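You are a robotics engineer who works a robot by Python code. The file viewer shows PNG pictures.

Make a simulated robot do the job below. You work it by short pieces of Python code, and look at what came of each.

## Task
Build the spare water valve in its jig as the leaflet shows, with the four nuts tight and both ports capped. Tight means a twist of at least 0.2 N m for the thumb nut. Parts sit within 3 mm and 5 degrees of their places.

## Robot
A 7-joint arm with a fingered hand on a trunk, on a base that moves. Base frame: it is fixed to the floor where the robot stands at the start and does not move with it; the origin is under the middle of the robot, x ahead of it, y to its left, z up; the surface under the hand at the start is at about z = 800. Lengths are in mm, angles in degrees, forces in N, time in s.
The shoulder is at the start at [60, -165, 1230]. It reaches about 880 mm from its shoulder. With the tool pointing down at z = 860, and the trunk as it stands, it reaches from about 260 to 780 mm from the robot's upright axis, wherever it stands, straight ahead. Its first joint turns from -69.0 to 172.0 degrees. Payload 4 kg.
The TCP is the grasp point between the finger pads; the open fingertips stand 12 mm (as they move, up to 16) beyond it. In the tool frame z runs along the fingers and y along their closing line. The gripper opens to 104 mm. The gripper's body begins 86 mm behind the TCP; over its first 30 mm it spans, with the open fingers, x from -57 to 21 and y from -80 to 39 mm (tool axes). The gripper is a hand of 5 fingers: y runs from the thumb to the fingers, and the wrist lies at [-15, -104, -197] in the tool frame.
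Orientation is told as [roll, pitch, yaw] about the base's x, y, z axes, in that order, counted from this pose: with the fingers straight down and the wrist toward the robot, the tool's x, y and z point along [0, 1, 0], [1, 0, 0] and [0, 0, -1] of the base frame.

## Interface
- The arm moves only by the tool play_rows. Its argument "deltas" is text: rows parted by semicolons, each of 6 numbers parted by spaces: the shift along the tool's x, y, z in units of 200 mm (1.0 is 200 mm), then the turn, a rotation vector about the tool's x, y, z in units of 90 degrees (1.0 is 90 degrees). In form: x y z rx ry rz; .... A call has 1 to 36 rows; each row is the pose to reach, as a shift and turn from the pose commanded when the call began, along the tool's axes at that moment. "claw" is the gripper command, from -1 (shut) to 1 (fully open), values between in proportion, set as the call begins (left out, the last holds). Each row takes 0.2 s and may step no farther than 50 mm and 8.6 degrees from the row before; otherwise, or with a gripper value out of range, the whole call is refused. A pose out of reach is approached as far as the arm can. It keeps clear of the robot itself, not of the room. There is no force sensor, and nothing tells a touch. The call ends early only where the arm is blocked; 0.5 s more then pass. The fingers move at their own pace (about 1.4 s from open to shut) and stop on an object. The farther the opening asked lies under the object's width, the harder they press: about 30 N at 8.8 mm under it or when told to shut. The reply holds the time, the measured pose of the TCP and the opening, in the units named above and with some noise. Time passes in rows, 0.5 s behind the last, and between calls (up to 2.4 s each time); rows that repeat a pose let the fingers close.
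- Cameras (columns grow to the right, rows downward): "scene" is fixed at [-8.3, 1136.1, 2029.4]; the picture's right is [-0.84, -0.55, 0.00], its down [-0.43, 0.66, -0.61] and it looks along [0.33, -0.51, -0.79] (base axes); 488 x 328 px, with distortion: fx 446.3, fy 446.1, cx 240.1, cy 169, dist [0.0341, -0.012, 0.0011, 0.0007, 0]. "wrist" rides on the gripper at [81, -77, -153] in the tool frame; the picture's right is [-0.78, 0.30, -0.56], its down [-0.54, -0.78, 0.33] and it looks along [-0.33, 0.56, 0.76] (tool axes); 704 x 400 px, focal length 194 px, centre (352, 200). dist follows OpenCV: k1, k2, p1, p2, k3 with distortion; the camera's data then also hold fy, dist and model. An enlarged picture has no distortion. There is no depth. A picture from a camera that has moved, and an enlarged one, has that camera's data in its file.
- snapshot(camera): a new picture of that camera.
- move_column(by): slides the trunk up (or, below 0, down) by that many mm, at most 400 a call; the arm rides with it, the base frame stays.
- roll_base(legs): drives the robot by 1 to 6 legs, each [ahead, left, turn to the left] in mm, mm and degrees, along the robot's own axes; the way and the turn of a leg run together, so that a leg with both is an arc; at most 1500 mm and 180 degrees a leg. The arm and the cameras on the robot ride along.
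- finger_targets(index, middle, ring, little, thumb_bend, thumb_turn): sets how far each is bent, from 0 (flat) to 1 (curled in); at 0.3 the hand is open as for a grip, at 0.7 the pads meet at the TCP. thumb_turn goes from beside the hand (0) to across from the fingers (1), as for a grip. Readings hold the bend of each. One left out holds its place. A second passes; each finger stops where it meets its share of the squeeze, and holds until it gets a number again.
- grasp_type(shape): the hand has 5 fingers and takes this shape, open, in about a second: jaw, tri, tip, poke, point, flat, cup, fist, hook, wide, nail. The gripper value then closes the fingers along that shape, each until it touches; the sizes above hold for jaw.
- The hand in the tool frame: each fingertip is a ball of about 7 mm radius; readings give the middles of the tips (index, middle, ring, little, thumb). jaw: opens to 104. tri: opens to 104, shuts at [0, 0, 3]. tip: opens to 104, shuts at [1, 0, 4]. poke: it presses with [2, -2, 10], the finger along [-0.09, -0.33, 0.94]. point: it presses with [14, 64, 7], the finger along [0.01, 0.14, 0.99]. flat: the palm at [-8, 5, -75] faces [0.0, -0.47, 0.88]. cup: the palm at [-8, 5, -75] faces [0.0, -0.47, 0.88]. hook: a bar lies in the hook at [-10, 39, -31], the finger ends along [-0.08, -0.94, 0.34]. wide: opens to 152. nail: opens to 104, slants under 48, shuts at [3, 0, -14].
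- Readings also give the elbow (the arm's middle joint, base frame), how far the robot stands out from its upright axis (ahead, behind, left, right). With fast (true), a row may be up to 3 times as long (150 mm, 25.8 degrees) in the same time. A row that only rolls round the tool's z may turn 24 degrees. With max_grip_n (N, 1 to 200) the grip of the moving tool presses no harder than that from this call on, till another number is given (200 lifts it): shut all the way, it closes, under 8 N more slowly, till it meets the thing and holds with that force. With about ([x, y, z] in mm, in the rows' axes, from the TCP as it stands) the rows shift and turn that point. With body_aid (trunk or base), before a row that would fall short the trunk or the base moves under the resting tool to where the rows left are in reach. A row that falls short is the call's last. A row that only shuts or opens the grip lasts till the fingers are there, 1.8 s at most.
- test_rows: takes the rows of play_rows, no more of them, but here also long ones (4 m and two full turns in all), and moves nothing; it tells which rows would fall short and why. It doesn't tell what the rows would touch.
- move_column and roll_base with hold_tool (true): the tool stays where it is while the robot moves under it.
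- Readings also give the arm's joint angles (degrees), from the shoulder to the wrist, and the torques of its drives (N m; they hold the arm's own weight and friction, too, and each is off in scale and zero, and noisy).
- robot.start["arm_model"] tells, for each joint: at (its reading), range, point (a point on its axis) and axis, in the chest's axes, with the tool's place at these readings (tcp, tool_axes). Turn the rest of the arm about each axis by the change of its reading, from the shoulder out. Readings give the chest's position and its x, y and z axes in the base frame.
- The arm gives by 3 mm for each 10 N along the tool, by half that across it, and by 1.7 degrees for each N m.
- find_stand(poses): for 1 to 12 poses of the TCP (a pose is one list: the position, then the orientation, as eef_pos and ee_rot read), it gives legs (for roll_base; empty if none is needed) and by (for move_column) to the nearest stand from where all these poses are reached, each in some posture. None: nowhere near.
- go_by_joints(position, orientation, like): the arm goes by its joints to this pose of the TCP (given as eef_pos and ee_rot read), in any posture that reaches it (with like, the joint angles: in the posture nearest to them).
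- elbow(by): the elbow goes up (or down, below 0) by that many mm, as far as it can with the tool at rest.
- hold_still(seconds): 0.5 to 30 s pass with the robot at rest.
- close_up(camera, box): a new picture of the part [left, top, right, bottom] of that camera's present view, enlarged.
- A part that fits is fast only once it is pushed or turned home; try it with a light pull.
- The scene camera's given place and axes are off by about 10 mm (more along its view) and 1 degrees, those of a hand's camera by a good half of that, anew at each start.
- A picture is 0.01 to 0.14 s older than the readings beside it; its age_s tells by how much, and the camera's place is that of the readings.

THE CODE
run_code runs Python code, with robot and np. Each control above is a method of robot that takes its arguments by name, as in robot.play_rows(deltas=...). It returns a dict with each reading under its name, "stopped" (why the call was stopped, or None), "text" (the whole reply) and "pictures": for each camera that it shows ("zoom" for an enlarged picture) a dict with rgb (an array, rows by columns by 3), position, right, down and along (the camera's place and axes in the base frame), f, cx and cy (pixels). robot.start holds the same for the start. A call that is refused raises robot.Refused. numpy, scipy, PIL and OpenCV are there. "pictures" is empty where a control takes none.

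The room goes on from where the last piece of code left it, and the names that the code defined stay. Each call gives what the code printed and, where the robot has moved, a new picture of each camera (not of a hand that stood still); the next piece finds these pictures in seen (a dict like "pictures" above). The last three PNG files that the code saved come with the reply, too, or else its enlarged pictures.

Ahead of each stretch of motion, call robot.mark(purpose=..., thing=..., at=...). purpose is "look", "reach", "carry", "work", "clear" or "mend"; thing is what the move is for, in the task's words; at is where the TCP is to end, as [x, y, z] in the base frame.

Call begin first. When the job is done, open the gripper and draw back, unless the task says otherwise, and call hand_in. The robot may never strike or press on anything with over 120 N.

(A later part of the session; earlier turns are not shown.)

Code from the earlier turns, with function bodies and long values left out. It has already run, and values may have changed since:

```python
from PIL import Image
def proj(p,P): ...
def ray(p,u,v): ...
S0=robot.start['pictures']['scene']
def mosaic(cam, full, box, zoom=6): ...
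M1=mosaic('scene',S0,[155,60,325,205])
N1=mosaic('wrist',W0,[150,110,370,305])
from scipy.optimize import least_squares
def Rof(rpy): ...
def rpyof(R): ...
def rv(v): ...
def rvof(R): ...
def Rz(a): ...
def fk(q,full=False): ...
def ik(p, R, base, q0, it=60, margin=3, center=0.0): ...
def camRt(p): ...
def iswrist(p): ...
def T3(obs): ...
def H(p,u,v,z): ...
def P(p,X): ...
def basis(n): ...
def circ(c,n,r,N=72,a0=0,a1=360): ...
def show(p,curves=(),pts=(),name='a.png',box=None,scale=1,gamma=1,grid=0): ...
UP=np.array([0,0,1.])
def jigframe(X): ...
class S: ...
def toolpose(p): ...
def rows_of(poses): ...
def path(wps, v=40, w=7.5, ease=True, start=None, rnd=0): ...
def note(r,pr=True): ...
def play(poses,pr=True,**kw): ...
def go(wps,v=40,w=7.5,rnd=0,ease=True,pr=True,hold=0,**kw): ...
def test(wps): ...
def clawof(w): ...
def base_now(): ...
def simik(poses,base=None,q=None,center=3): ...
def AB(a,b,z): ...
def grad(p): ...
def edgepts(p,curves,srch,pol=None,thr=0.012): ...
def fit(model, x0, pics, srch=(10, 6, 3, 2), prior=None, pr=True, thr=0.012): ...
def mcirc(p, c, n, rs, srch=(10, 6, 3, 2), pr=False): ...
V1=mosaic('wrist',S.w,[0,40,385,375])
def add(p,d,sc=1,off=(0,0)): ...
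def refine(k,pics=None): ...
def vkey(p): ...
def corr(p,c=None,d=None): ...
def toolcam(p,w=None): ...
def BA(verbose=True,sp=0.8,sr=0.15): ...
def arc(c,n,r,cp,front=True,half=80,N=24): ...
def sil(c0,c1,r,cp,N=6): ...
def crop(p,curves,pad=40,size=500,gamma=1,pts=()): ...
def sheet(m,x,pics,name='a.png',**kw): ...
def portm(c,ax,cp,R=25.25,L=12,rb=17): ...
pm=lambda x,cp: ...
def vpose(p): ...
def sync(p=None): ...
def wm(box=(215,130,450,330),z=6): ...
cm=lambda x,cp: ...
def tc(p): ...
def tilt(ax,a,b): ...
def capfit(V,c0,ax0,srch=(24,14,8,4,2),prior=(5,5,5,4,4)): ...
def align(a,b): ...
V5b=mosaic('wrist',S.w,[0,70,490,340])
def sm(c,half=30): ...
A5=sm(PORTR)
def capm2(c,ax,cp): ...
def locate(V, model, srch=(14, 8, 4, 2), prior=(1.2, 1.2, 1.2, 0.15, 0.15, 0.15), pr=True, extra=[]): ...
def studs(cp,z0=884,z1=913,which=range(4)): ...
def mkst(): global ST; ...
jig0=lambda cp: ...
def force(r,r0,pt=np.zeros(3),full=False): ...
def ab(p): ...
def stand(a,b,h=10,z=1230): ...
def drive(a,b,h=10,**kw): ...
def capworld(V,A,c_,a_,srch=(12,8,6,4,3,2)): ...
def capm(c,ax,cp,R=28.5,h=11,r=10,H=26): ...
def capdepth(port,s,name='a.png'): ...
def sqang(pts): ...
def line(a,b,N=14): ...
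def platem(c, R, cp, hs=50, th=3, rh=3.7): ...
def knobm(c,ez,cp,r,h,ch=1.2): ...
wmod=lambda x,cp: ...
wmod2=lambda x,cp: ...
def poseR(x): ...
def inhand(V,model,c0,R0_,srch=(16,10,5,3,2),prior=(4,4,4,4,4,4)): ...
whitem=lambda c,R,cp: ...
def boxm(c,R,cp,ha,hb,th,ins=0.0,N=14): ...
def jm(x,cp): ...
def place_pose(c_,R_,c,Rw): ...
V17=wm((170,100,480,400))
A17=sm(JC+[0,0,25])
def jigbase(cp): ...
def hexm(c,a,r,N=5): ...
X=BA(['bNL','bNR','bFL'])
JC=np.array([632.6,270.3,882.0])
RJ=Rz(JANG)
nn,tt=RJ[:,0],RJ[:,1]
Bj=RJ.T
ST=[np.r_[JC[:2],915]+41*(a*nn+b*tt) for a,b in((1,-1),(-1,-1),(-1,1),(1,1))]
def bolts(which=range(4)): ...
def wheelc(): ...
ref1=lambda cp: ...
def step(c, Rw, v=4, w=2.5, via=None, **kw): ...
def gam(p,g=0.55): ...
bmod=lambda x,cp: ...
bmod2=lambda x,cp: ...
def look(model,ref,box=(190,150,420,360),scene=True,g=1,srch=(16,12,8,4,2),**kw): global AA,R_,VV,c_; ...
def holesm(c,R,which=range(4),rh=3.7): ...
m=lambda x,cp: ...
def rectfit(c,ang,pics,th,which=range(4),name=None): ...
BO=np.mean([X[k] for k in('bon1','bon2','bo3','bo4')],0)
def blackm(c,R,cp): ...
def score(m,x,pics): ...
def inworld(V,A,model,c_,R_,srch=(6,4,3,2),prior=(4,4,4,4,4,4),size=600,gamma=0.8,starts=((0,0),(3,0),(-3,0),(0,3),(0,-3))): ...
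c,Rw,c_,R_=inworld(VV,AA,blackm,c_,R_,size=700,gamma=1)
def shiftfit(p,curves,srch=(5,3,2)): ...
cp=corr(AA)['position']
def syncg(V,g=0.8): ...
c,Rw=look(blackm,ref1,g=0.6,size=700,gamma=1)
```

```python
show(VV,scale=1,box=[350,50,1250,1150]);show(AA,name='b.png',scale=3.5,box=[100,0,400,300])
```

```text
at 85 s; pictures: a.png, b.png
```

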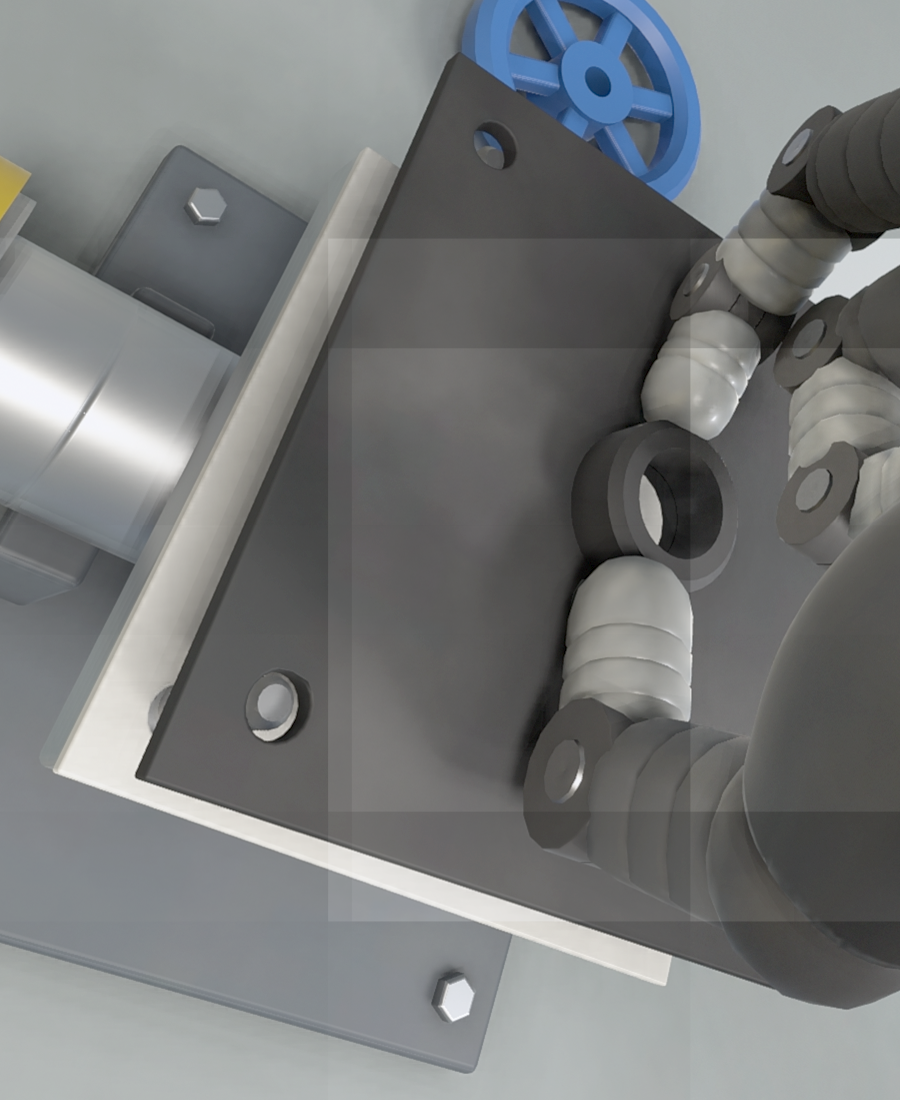

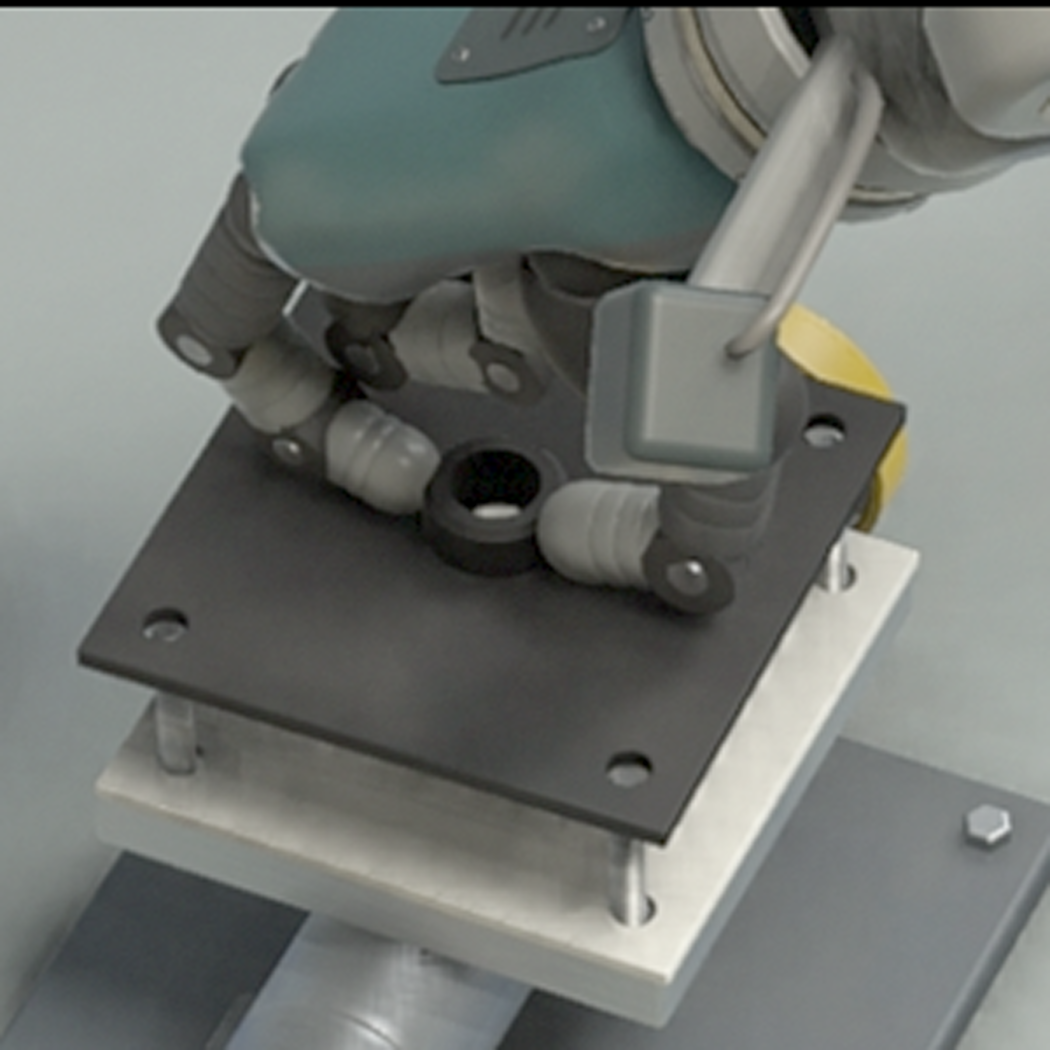

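```python
def ptfit(obs,c0,R0_,prior=(20,20,20,20,20,20)):
    def res(x): return np.concatenate([(P(p,x[:3]+rv(x[3:])@R0_@np.array(q,float))[0]-[u,v]) for p,q,u,v in obs]+[(x-np.r_[c0,0,0,0])/np.array(prior)])
    o=least_squares(res,np.r_[c0,0,0,0]);x=o.x;Rw=rv(x[3:])@R0_
    print('res',o.fun[:-6].round(1));print('obj-jig',Bj@(x[:3]-JC),'rot',Bj@rvof(Rw@RJ.T));return x[:3],Rw
ow=[(VV,q,u+350,v+50) for q,u,v in(((41,41,0),494,145),((-41,41,0),279,706),((0,0,10.2),681,503),((52,52,0),458,52),((-52,52,0),144,778))]
os_=[(AA,q,(u+.5)/3.5-.5+100,(v+.5)/3.5-.5) for q,u,v in(((41,41,0),165,624),((-41,41,0),630,767),((-41,-41,0),826,430),((0,0,10.2),497,484),((52,52,0),79,652),((-52,52,0),665,831),((-52,-52,0),906,405))]
ptfit(ow,c,Rw);ptfit(os_,c,Rw);c,Rw=ptfit(ow+os_,c,Rw)
sheet(lambda x,cp:blackm(c,Rw,cp)+[circ(s,UP,2,12) for s in ST],None,[VV,AA],size=700)
```

```text
res [ 0.5  1.4  0.  -0.7 -0.  -0.3 -0.3 -0.9 -0.1  0.5]
obj-jig [ 0.78  1.53 36.11] rot [-0.26 -0.63  1.54]
res [ 0.7  0.3 -0.2 -0.3 -0.9  0.1 -0.1 -0.3 -0.4 -0.1  0.2  0.3  0.8 -0. ]
obj-jig [ 0.29  0.89 36.99] rot [0.56 0.1  1.42]
res [ 0.4  1.3  1.1 -0.7  1.8  0.4 -0.3 -1.  -0.8  0.8 -0.   1.9 -1.3  0.7 -1.1  1.2 -0.9  1.  -1.2  1.6 -1.2  1.1  0.8  1. ]
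obj-jig [ 0.02  2.1  37.13] rot [0.53 0.93 1.01]
at 85 s; pictures: a.png
```

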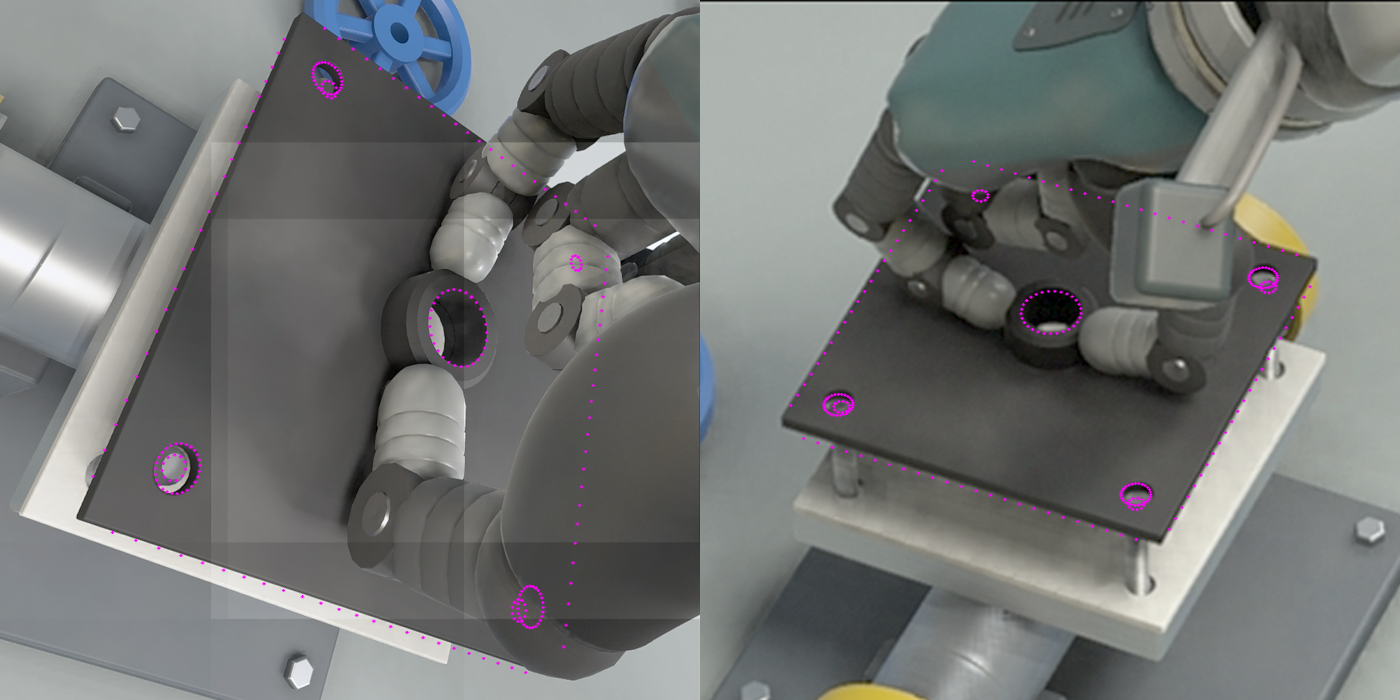

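```python
rfree=S.r
cc=JC+Bj.T@np.array([0.5,1.2,36.5])
dR=rv([0,0,-1.9])
p1=cc+dR@(S.p-cc)-Bj.T@np.array([0.5,1.0,-0.3]);R1=dR@S.R
play([(p1,R1),(p1,R1)]+[(p1-UP*k,R1) for k in(1.5,3.5,6)])
print('F',Bj@force(S.r,rfree))
VV=gam(wm((190,150,420,360)),0.6);AA=gam(sm(JC+[0,0,25]),0.6)
Image.fromarray(np.hstack([show(VV,scale=0.7,box=[350,50,1250,1150],name=None),show(AA,name=None,scale=770/300,box=[100,0,400,300])])).save('a.png')
```

```text
t 87.4 stop None pos [632.4, 268.5, 909.9] rot [-4.4, -0.2, 5.4] w 17.7 | cam-pose [633.41 268.72 909.61] [-4.26 -0.21  5.17] | err [0.27 1.26 1.26] [-0.04  0.38  0.25]
   q [73.4, 53.9, -87.7, 95.1, 45.1, -59.5, 57.1] tq [18.5, 1.57, 6.17, 0.92, -0.38, 0.57, 0.04] tips [3.8, 16.0, -13.5] [-9.1, -3.2, -58.0] [2.0, -18.3, -14.3]
F [-1.15  0.64  1.36]
at 87 s; pictures: scene, wrist, a.png
```

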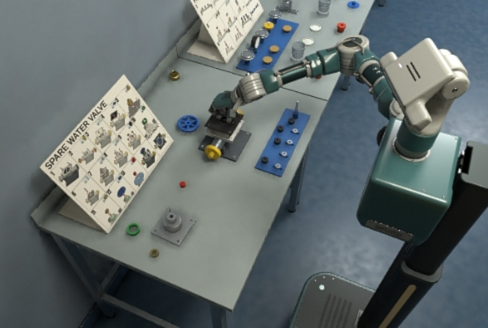

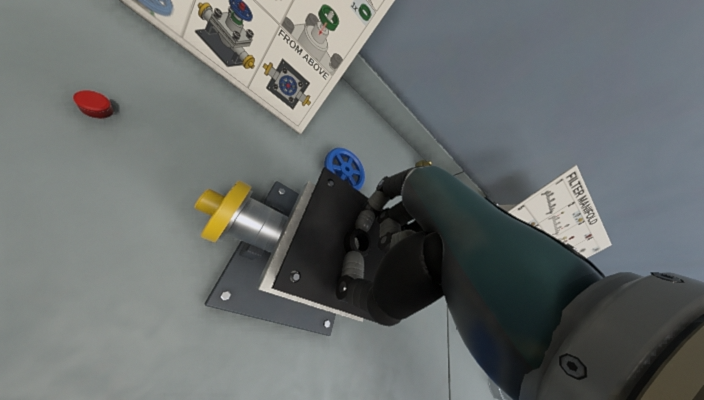

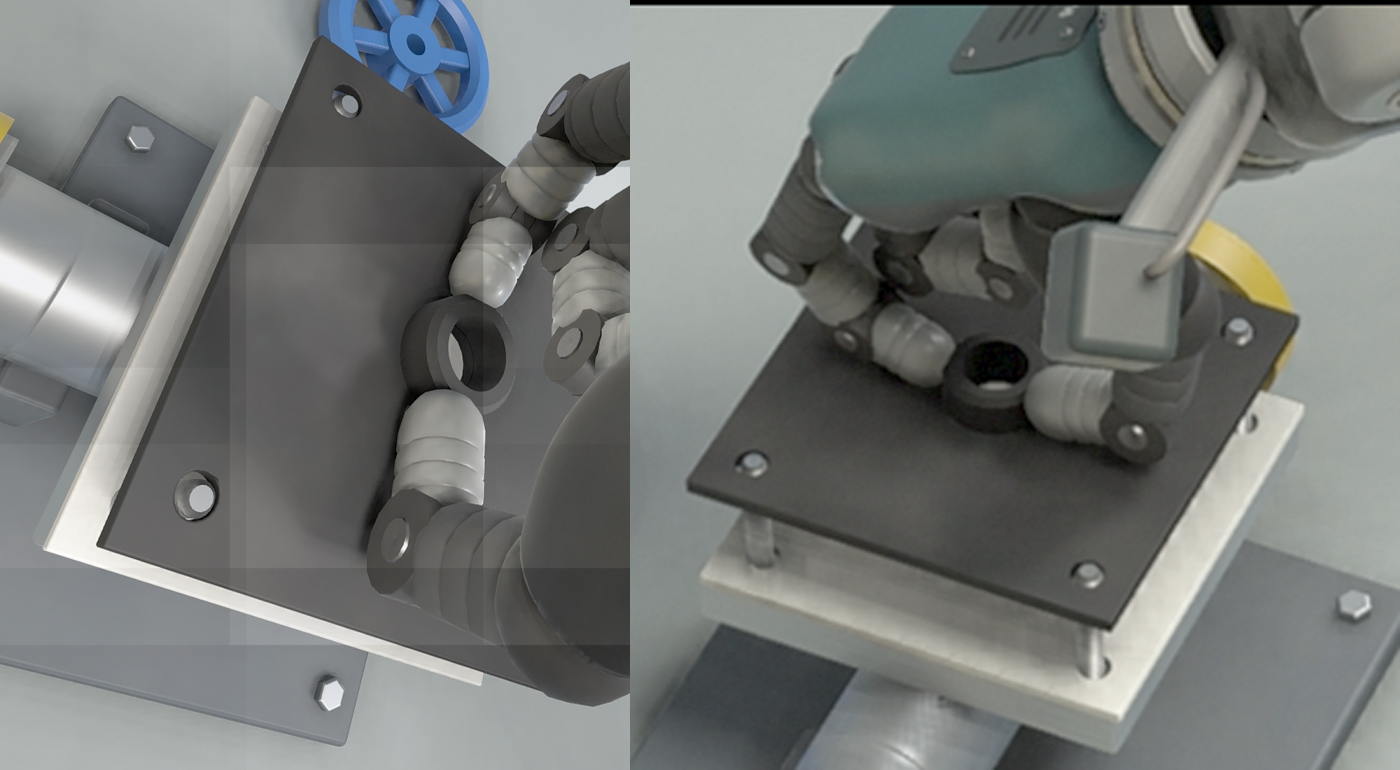

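```python
rfree=S.r
go([(S.p-UP*18-tt*0.4,None)],v=5);print('F',Bj@force(S.r,rfree))
f=force(S.r,rfree)
if f[2]>-3:
    go([(S.p-UP*8,None)],v=4);print('F',Bj@force(S.r,rfree))
def two(g=0.6,name='a.png'):
    global VV,AA
    VV=gam(wm((190,150,420,360)),g);AA=gam(sm(JC+[0,0,25]),g)
    Image.fromarray(np.hstack([show(VV,scale=0.6,box=[350,50,1350,1150],name=None),show(AA,name=None,scale=660/300,box=[100,0,400,300])])).save(name)
two()
```

```text
t 89.1 stop None pos [632.3, 268.2, 890.8] rot [-4.4, -0.2, 5.5] w 17.7 | cam-pose [630.61 269.52 891.31] [-4.29 -0.17  5.23] | err [-2.6   2.46  0.96] [-0.07  0.41  0.32]
   q [71.4, 53.5, -88.0, 94.1, 43.2, -57.7, 58.1] tq [17.1, 2.37, 5.53, 0.45, -0.29, 0.27, 0.0] tips [2.5, 16.3, -14.2] [-9.1, -3.2, -58.0] [2.0, -18.3, -14.3]
F [-0.52 -0.92 -1.5 ]
t 90.3 stop None pos [631.5, 267.2, 883.1] rot [-4.3, -0.1, 5.5] w 18.1 | cam-pose [632.68 267.6  882.99] [-4.3  -0.07  5.31] | err [-0.53  0.53  0.64] [-0.09  0.51  0.39]
   q [70.5, 53.1, -88.1, 93.2, 42.6, -56.8, 58.3] tq [16.91, 2.15, 5.64, 0.12, -0.41, 0.48, 0.02] tips [2.5, 16.3, -14.2] [-9.1, -3.2, -58.0] [3.7, -17.6, -15.8]
F [ 1.42 -0.68 -2.73]
at 90 s; pictures: scene, wrist, a.png
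```

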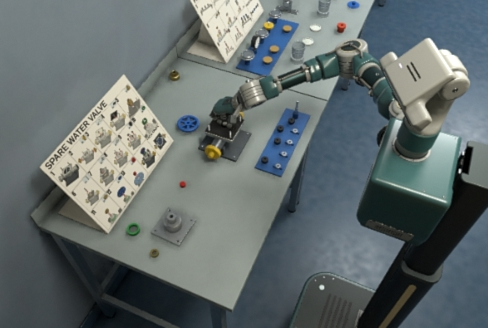

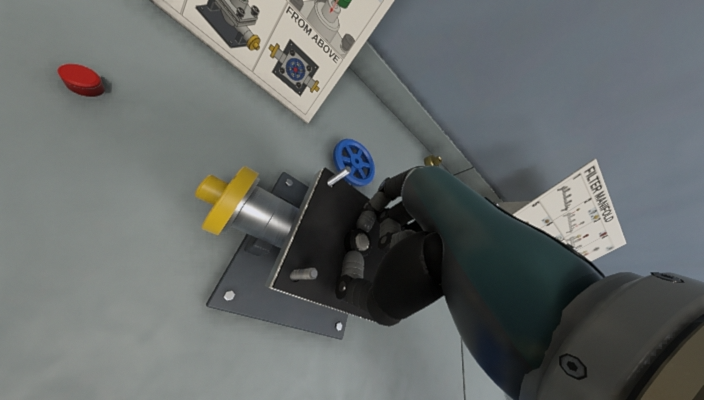

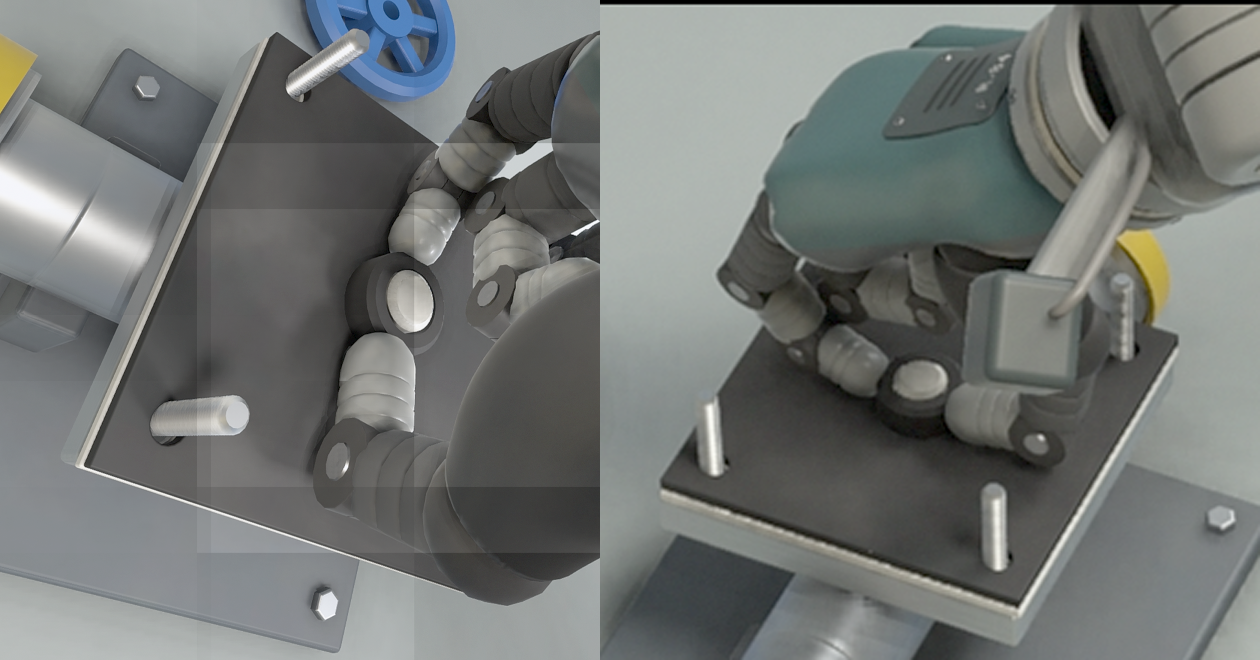

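```python
robot.mark(purpose='clear',thing='black backing diaphragm',at=[632,268,960])
play([(S.p+[0,0,0.5],S.R)],claw=clawof(34),max_grip_n=20,pr=False)
go([(S.p+[0,0,25],None),(S.p+[0,-4,75],Rof([0,0,5]))],v=25)
def cyl(c,ax,r,z0,z1,cp,ch=1.0,top=True,N=24):
    d=(cp-c)/np.linalg.norm(cp-c)
    out=[arc(c+ax*z0,ax,r,cp,True,80,N),*sil(c+ax*z0,c+ax*z1,r,cp,5)]
    if top: out.append(arc(c+ax*(z1-ch),ax,r,cp,False,80,N))
    return out
def brassm(c,ax,cp,R=19,h=19,r=8.5,H=31,ri=5.5): return cyl(c,ax,R,0,h,cp,1.2)+cyl(c,ax,r,h,H,cp,0.5,N=14)+[circ(c+ax*H,ax,ri,24)]
m=lambda x,cp:brassm(x[:3],UP,cp,*x[3:])
xbr=fit(m,np.r_[X['brass'][:2],800.3,19,19,8.5,31,5.5],[V5b,N1,M1,V1],srch=(6,4,3,2));sheet(m,xbr,[V5b,N1,M1,V1],size=400,pad=15)
print('gap',ab(H(M1,200,2,800.3)),ab(H(M1,1018,240,800.3)),'back',ab(H(M1,2,195,800.3)),ab(H(M1,125,5,800.3)),'front',ab(H(M1,750,868,800.3)),ab(H(M1,1018,275,800.3)))
print('leg foot',ab(H(S0,292,209,0)),ab(H(S0,346,87,0)))
F=mosaic('scene',S0,[200,90,400,328],3);show(F,name='b.png')
```

```text
t 93.2 stop None pos [631.4, 263.3, 956.3] rot [-0.4, 0.0, 5.2] w 35.4 | cam-pose [632.08 264.34 957.03] [-0.22  0.06  5.02] | err [-1.13  1.27 -0.82] [-0.23  0.04  0.02]
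   q [76.4, 57.1, -84.7, 97.1, 52.4, -60.3, 53.7] tq [17.42, 1.59, 6.1, 0.09, -0.31, 0.57, -0.02] tips [2.0, 25.1, -13.7] [-9.4, -4.0, -47.3] [2.0, -24.8, -14.5]
fit [1008.1    99.06  799.12   20.83   18.65   10.03   31.06    5.95] med 0.28 n 341
gap [1010. -202.  800.] [ 401. -204.  800.] back [1038.   29.  800.] [1057. -177.  800.] front [389. 330. 800.] [ 391. -173.  800.]
leg foot [ 450. -179.    0.] [  444. -1232.     0.]
at 93 s; pictures: scene, wrist, a.png, b.png
```

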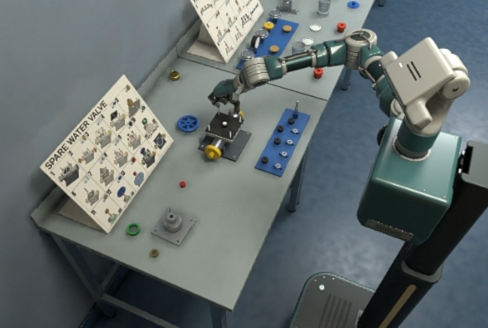

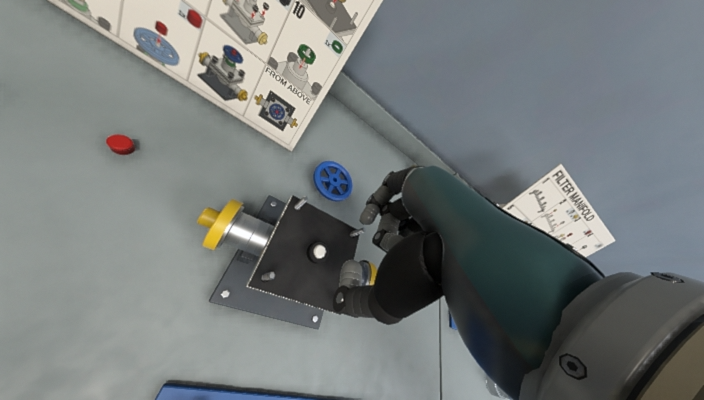

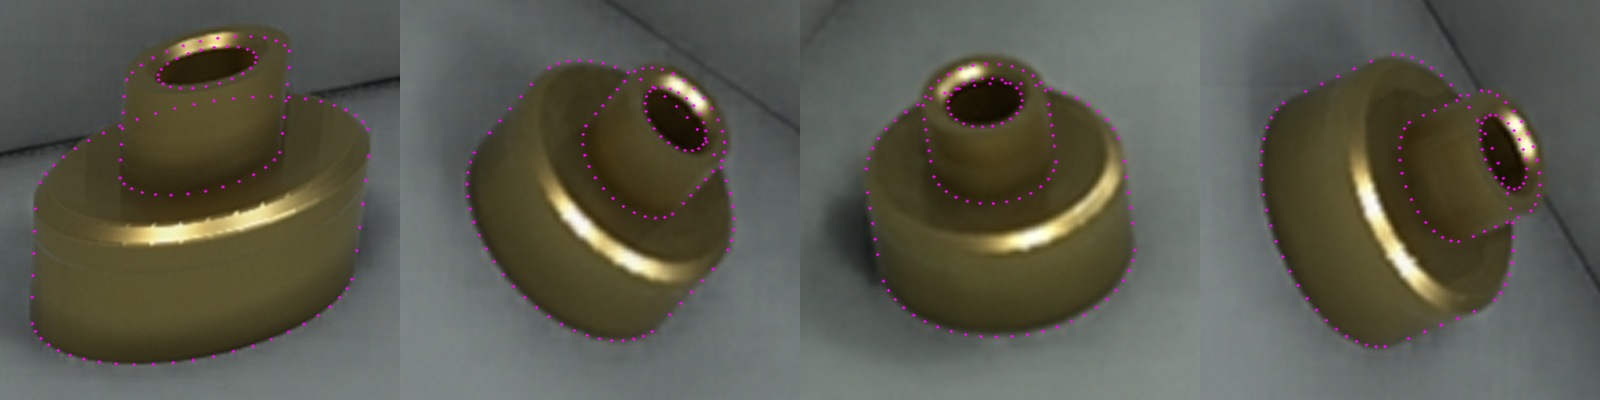

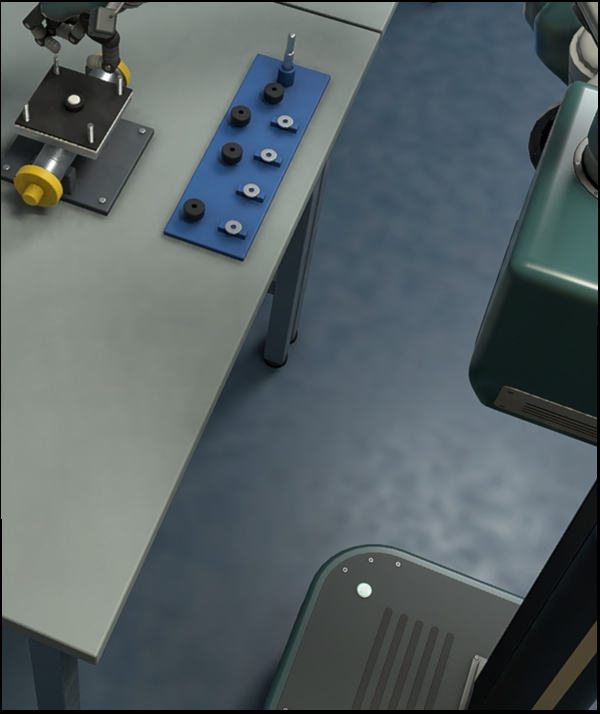

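```python
def hitplane(p,u,v,n,d):
    q=corr(p);r=ray(q,u,v);return q['position']+r*(d-q['position']@n)/(r@n)
b1=H(V5b,1100/.6,173/.6,800.3);b2=H(V5b,1750/.6,52/.6,800.3);print('rail base',ab(b1),ab(b2),ab(H(N1,1319,176,800.3)),ab(H(N1,1065,3,800.3)))
aw=b1@nn
print('rail top',ab(hitplane(V5b,1100/.6,96/.6,nn,aw)),ab(hitplane(N1,1319,110,nn,aw)))
show(V5b,box=[1600,0,2940,330],name='a.png')
BR=np.r_[xbr[:2],800.3]
for R in (Rof([-30,0,100]),Rof([-30,0,80]),Rof([0,0,10])):
    print(robot.find_stand(poses=[list(BR+[0,0,15])+list(rpyof(R)),list(BR+[0,0,80])+list(rpyof(R))])['text'])
for stn in (stand(140,0,70,1230),stand(140,0,70,1130),stand(215,110,40,1130),stand(250,110,10,1130)):
    print(np.round(stn))
    simik([(BR+[0,0,13],Rof([-30,0,100])),(JC+[0,0,22],Rof([-30,0,100])),(X['stem']-[0,0,15],Rof([0,0,100]))],stn)
```

```text
rail base [1062.  309.  800.] [1059. -125.  800.] [1063. -189.  800.] [1064.   25.  800.]
rail top [1062.  276.  855.] [1062. -152.  846.]
legs: [[300.0, -300.0, 0.0]]
by: -200.0
legs: [[300.0, -225.0, 0.0]]
by: -100.0
legs: [[300.0, -225.0, 0.0]]
by: -100.0
[ 138.   25.   70. 1230.]
[1008.   99.  813.] [-30.  -0. 100.] [ 100.   91. -144.   56.  161.  -24. -116.] 51.3 12.0
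[633. 270. 904.] [-30.  -0. 100.] [  91.  101. -123.  129.   21.  -36.   25.] 0.0 0.0
[479.  24. 875.] [  0.   0. 100.] [  42.  128. -121.  138.   50.   11.   -7.] 0.0 0.0
[ 138.   25.   70. 1130.]
[1008.   99.  813.] [-30.  -0. 100.] [ 112.   93. -144.   45.  161.  -42. -121.] 12.1 2.8
[633. 270. 904.] [-30.  -0. 100.] [ 87. 107. -98. 135.  50. -45.   5.] 0.0 0.0
[479.  24. 875.] [  0.   0. 100.] [  43.  144. -104.  141.  161.  -25. -106.] 20.7 5.2
[ 192.  146.   40. 1130.]
[1008.   99.  813.] [-30.  -0. 100.] [  60.   69.  -70.   48.  131.  -51. -113.] 0.0 0.0
[633. 270. 904.] [-30.  -0. 100.] [ 61.  84. -71. 141.  53. -48.  -2.] 7.2 1.9
[479.  24. 875.] [  0.   0. 100.] [  70.  140. -102.  141.  127.  -52.  -85.] 16.2 5.0
[ 227.  153.   10. 1130.]
[1008.   99.  813.] [-30.  -0. 100.] [  72.   27.  -71.   34.  115.  -57. -110.] 0.0 0.0
[633. 270. 904.] [-30.  -0. 100.] [ 76.  42. -86. 134.  50. -56.  -2.] 0.0 0.0
[479.  24. 875.] [  0.   0. 100.] [ 73.  96. -92. 141. 114. -55. -60.] 17.7 5.6
at 93 s; pictures: scene, wrist, a.png
```

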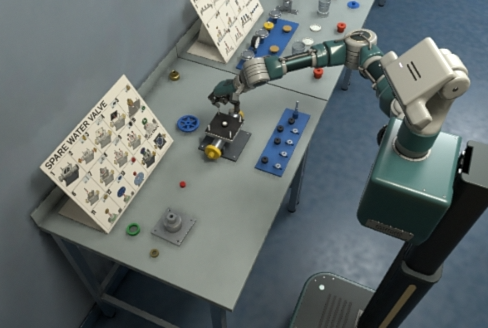

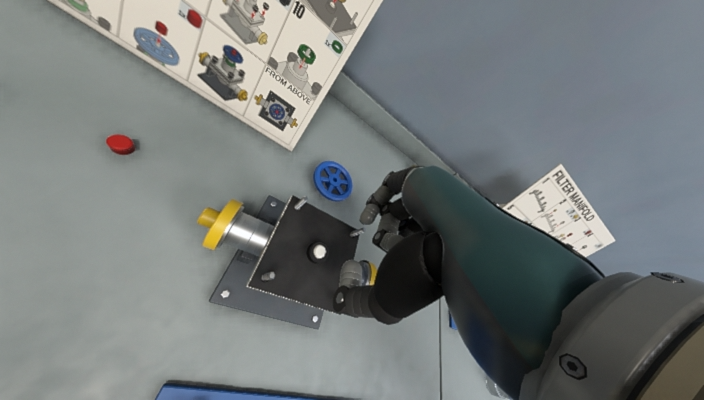

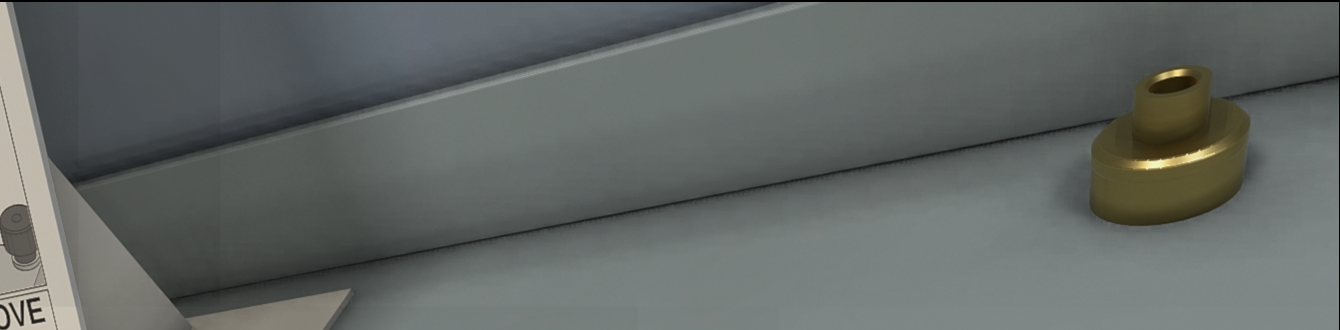

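```python
def tl(V,X_): p,R=vpose(V);return R.T@(X_-p)
for nm,a_,b_ in(('iDIP',(751,489),(415,244)),('iPIP',(826,413),(378,181)),('tIP',(741,673),(547,245))):
    Xq,e=T3([(V17,a_[0]/.7,a_[1]/.7),(A17,b_[0]/2,b_[1]/2)]);print(nm,tl(V17,Xq),e)
for stn in (stand(245,150,10,1230),stand(265,150,10,1230),stand(245,150,10,1150)):
    print(np.round(stn))
    simik([(BR+[0,0,15],Rof([0,0,-42])),(BR+[0,0,15],Rof([0,0,-25])),(JC+[0,0,22],Rof([0,0,30]))],stn)
stn=stand(100,230);print('C')
simik([(JC+[0,0,22],Rof([0,0,10])),(X['stem']-[0,0,15],Rof([0,0,10])),(X['stem']-[0,0,15],Rof([0,0,60])),(BO+[0,0,45],Rof([0,0,52])),(BO+[0,0,45],Rof([0,0,7])),(JC+[0,0,170],Rof([0,0,10])),(JC+[0,0,170],Rof([0,0,55])),(X['w1'],Rof([0,0,100])),(X['w4'],Rof([0,0,100]))],stn);
```

```text
iDIP [ 19.06  15.21 -13.07] [array([ 0.3, -0.2]), array([0.1, 0.1])]
iPIP [ 19.61  25.57 -34.55] [array([ 0.6, -0.2]), array([0. , 0.1])]
tIP [ 11.65 -22.22 -20.35] [array([ 0.4, -0.9]), array([0.2, 0.1])]
[ 215.  191.   10. 1230.]
[1008.   99.  815.] [  0.   0. -42.] [ 70.   4. -83.  10.  43. -56.  76.] 3.1 0.4
[1008.   99.  815.] [  0.   0. -25.] [ 69.  16. -83.  30.  44. -52.  66.] 0.0 0.0
[633. 270. 904.] [ 0.  0. 30.] [ 67.  39. -93. 128.  30. -76.  75.] 0.0 0.0
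[ 234.  195.   10. 1230.]
[1008.   99.  815.] [  0.   0. -42.] [ 68.  14. -83.  31.  39. -64.  84.] 0.0 0.0
[1008.   99.  815.] [  0.   0. -25.] [ 67.  22. -83.  43.  40. -57.  72.] 0.0 0.0
[633. 270. 904.] [ 0.  0. 30.] [ 65.  39. -92. 132.  28. -79.  77.] 0.0 0.0
[ 215.  191.   10. 1150.]
[1008.   99.  815.] [  0.   0. -42.] [ 75.  15. -83.  34.  43. -70.  80.] 0.0 0.0
[1008.   99.  815.] [  0.   0. -25.] [ 74.  23. -82.  44.  44. -63.  67.] 0.0 0.0
[633. 270. 904.] [ 0.  0. 30.] [ 76.  39. -87. 133.  43. -82.  74.] 0.0 0.0
C
[633. 270. 904.] [ 0.  0. 10.] [ 71.  41. -88. 105.  38. -70.  74.] 0.0 0.0
[479.  24. 875.] [ 0.  0. 10.] [ 56.  91. -93. 133.  23. -45.  73.] 0.0 0.0
[479.  24. 875.] [ 0.  0. 60.] [ 52.  92. -83. 118. 100. -29. -38.] 0.0 0.0
[562. 655. 855.] [ 0.  0. 52.] [ 63. -18. -80.  47.  42. -52.  29.] 0.0 0.0
[562. 655. 855.] [0. 0. 7.] [ 62. -20. -82.  46.  22. -77.  82.] 72.7 6.7
[ 633.  270. 1052.] [ 0.  0. 10.] [ 74.  39. -67. 110.  49. -90.  62.] 0.0 0.0
[ 633.  270. 1052.] [ 0.  0. 55.] [ 74.  45. -65. 102.  76. -68.   8.] 0.0 0.0
[441.  93. 819.] [  0.   0. 100.] [ 38.  75. -71. 112. 105. -48. -73.] 0.0 0.0
[409. 271. 819.] [  0.   0. 100.] [ 43.  52. -76. 118.  73. -50. -33.] 0.0 0.0
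at 93 s; pictures: none, as the robot has not moved
```

```python
def drive(a,b,h=10.0):
    x,y,hd=S.r['robot x, y, heading'];tg=AB(a,b,0);turn=h-hd
    d=Rz(-hd-turn/2)@np.array([tg[0]-x,tg[1]-y,0])
    r=robot.roll_base(legs=[[float(d[0]),float(d[1]),float(turn)]])
    x2,y2,h2=r['robot x, y, heading'];dR=Rz(h2-hd)
    S.p=dR@(S.p-[x,y,0])+[x2,y2,0];S.R=dR@S.R
    note(r);print(r['robot x, y, heading'],ab(np.array([x2,y2,0])));syncg(S.w,0.4)
    return r
robot.mark(purpose='reach',thing='brass compressor piece',at=[1008,99,816])
r=robot.grasp_type(shape='tri');note(r,False)
drive(262,150);
```

```text
t 96.9 stop None pos [889.2, 57.1, 954.0] rot [0.1, 0.3, 5.5] w 102.1 | cam-pose [889.63  58.54 954.48] [0.21 0.32 5.44] | err [-4.68 -3.66 -3.37] [ 0.18  0.34 -0.06]
   q [76.3, 57.2, -84.6, 96.9, 52.9, -60.1, 53.4] tq [17.2, 1.41, 6.06, 0.89, -0.44, 0.57, 0.08] tips [7.8, 58.1, 2.7] [-9.1, 59.1, 3.1] [0.3, -60.1, 1.0]
[236.4, 196.8, 10.2] [268. 152.   0.]
at 97 s; pictures: scene, wrist
```

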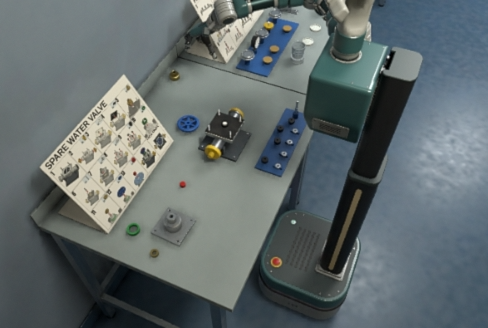

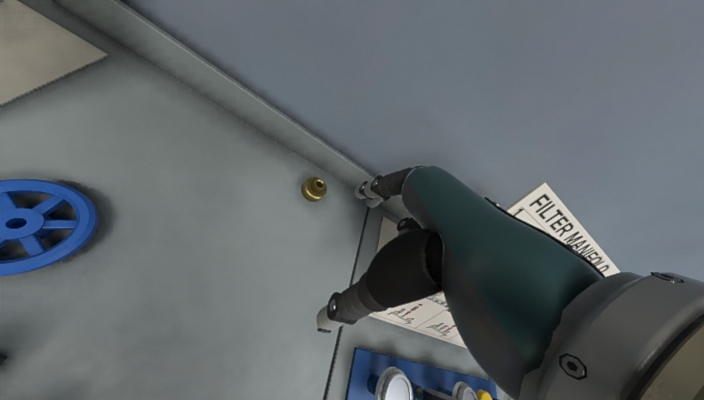

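```python
V22=wm((270,130,390,230))
Rg=Rof([0,0,-42])
r=go([(BR+[-25,-10,90],Rof([0,0,-35])),(BR+[-1,0,58],Rg)],v=35,rnd=1,claw=clawof(49),hold=2);print(r['fingertips'])
V23=gam(wm((230,150,430,350)),0.8)
xbr[3:]=[21,19.5,10,33,5.95]
def brassm(c,ax,cp): return cyl(c,ax,21,0,19.5,cp,1.3)+cyl(c,ax,10,19.5,33,cp,0.3,N=14)+[circ(c+ax*31,ax,6,24)]
m=lambda x,cp:brassm(x[:3],UP,cp)
x=fit(m,BR,[V23],srch=(16,10,5,3,2),prior=[5,5,1]);print(S.mR.T@(x-S.mp))
rail=[line(AB(1062,-200,z),AB(1062,50,z),40) for z in(800.3,850)]
show(V23,m(x,corr(V23)['position'])+rail,scale=0.7)
show(sm(BR+[0,0,40]),name='b.png',scale=1.5)
```

```text
t 99.9 stop None pos [1002.8, 97.0, 854.8] rot [0.0, 0.3, -41.8] w 48.6 | cam-pose [1003.09   96.4   854.89] [ -0.02   0.48 -42.01] | err [-4.01 -2.66 -3.41] [ 0.31  0.38 -0.01]
   q [71.8, 20.6, -84.4, 44.6, 40.7, -71.7, 86.8] tq [23.06, 0.93, 3.25, 0.6, -0.56, 0.23, 0.06] tips [8.0, 31.3, 4.0] [-8.8, 32.1, 3.8] [0.2, -32.5, 3.4]
[[8.0, 31.3, 4.0], [-8.8, 32.1, 3.8], [-24.5, -7.1, -54.6], [-35.7, -7.6, -61.1], [0.2, -32.5, 3.4]]
fit [1006.23   97.63  796.1 ] med 0.4 n 51
[ 3.04  2.   58.77]
at 100 s; pictures: scene, wrist, a.png, b.png
```

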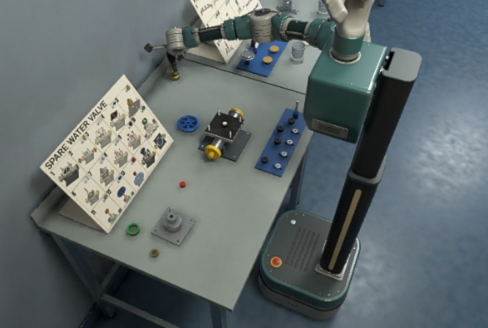

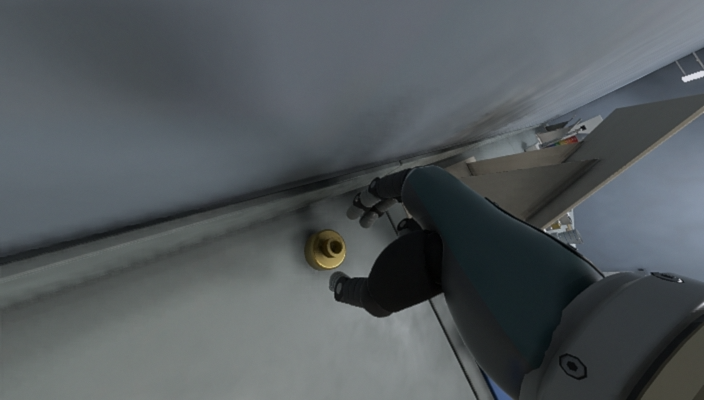

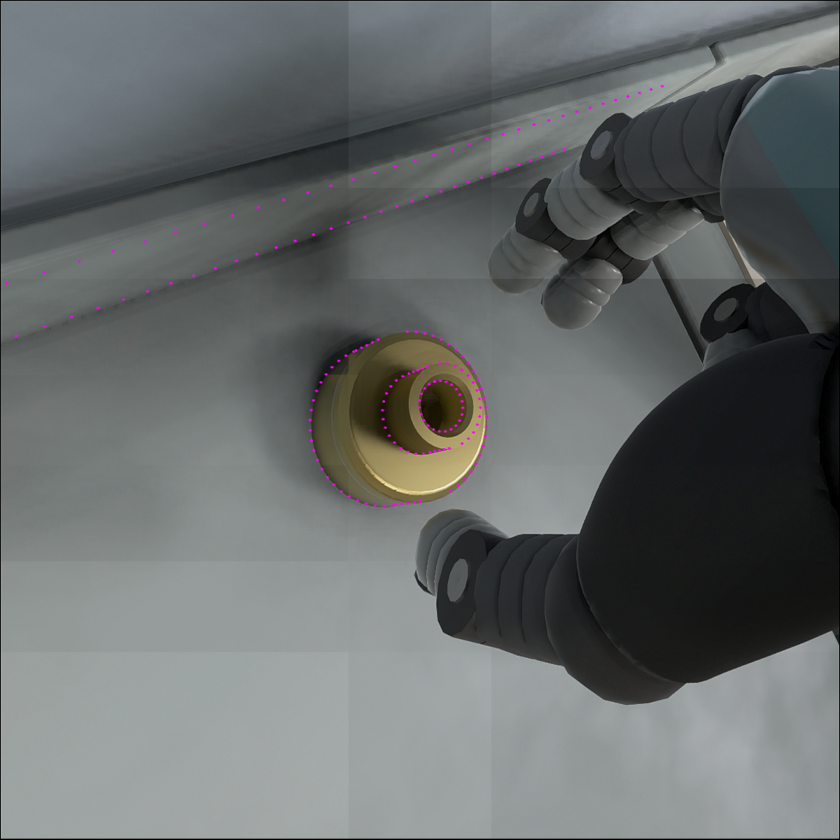

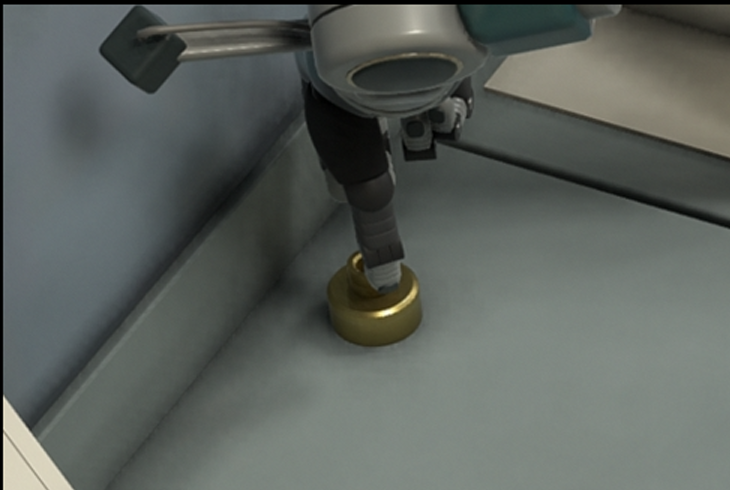

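```python
def brassf(c,ax,cp,R,h,r,H,ri,hi): return cyl(c,ax,R,0,h,cp,1.5)+cyl(c,ax,r,h,H,cp,0.0,N=14)+[circ(c+ax*hi,ax,ri,24),arc(c+ax*h,ax,R-1.5,cp,True,80)]
m=lambda x,cp:brassf(np.r_[x[:2],800.0],UP,cp,*x[2:])
xq=fit(m,np.r_[BR[:2],20.8,18.5,10,32,6,30],[V5b,N1,M1,V22],srch=(4,3,2))
m=lambda x,cp:brassf(x[:3],UP,cp,*xq[2:])
x=fit(m,BR,[V23],srch=(16,10,5,3,2),prior=[5,5,1]);print(S.mR.T@(x-S.mp))
Image.fromarray(np.hstack([crop(V23,m(x,corr(V23)['position']),pad=20),crop(V22,m(np.r_[xq[:2],800],corr(V22)['position']),pad=20),crop(V5b,m(np.r_[xq[:2],800],corr(V5b)['position']),pad=20)])).save('a.png')
```

```text
fit [1007.16   99.25   20.65   19.07   10.09   31.6     6.     30.77] med 0.44 n 349
fit [1006.04   99.34  800.11] med 0.35 n 82
[ 4.18  0.68 54.77]
at 100 s; pictures: a.png
```

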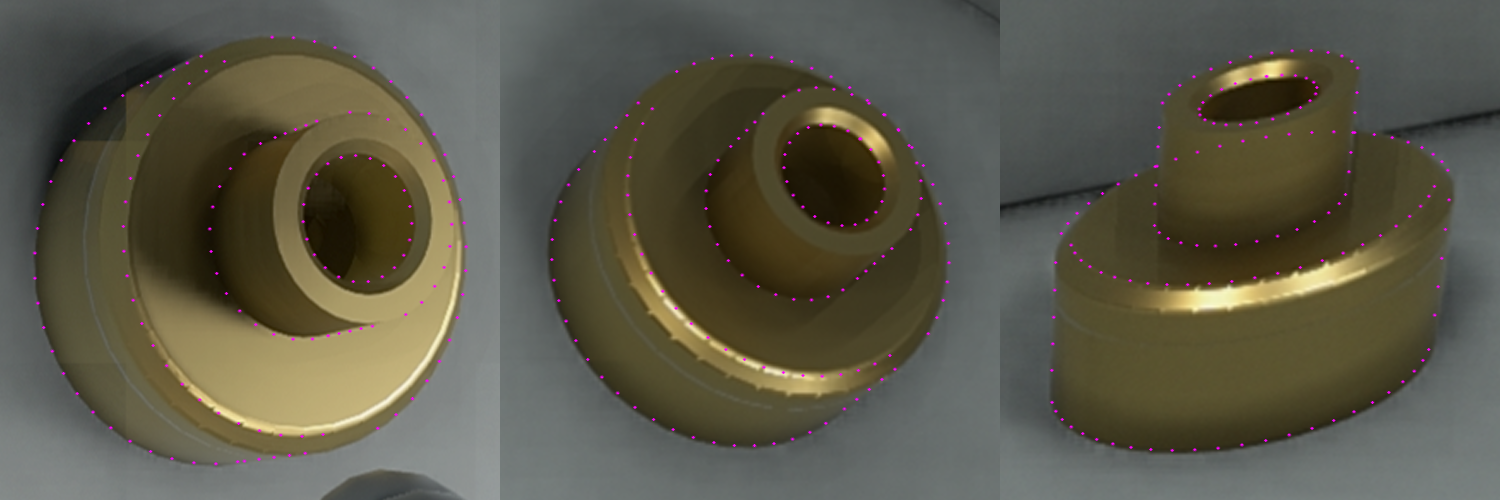

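```python
rfree=S.r
d=S.mR@(np.array([4.2,0.7,54.8])-np.array([0,0.3,15.0]))
go([(S.p+[d[0],d[1],-14],None),(S.p+d,None)],v=14,hold=1);print('F',force(S.r,rfree))
r=play([(S.p,S.R)]*4,claw=-1,max_grip_n=18);print(r['fingertips'])
BRD=[21,19.1,10,32,6,30.5]
brassm=lambda c,R,cp:brassf(c,R[:,2],cp,*BRD)
V24=gam(wm((270,170,420,320)),0.8)
c_,R_=inhand(V24,brassm,[0,0.3,15],S.R.T,prior=(3,3,1.5,2,2,.01));print(c_,R_[:,2])
Image.fromarray(inhand.im).save('a.png')
```

```text
t 101.3 stop None pos [1006.3, 101.5, 816.1] rot [-0.1, 0.4, -41.8] w 48.6 | cam-pose [1006.39  101.35  815.45] [  0.01   0.47 -42.06] | err [-3.56 -0.77 -3.04] [ 0.32  0.34 -0.06]
   q [68.8, 15.9, -84.1, 35.6, 39.3, -66.3, 86.1] tq [23.49, 0.95, 2.62, 0.77, -0.53, 0.22, 0.06] tips [8.0, 31.3, 4.0] [-8.8, 32.1, 3.8] [0.2, -32.5, 3.4]
F [-0.13  0.03 -0.02]
t 103.1 stop None pos [1006.2, 101.2, 815.7] rot [0.0, 0.5, -41.9] w 34.6 | cam-pose [1006.37  101.03  815.06] [ -0.01   0.49 -42.08] | err [-3.58 -1.09 -3.43] [ 0.32  0.37 -0.08]
   q [68.8, 16.0, -84.1, 35.7, 39.3, -66.3, 86.1] tq [24.45, 0.6, 2.83, 0.59, -0.56, 0.3, 0.04] tips [8.5, 22.9, 3.2] [-8.3, 24.5, 2.8] [0.0, -25.4, 3.2]
[[8.5, 22.9, 3.2], [-8.3, 24.5, 2.8], [-24.4, -6.8, -63.1], [-36.2, -6.7, -68.2], [0.0, -25.4, 3.2]]
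fit [-1.87  0.88 16.8  -0.22  1.75  0.  ] med 0.31 n 79
[-1.87  0.88 16.8 ] [-0.03 -0.   -1.  ]
at 103 s; pictures: scene, wrist, a.png
```

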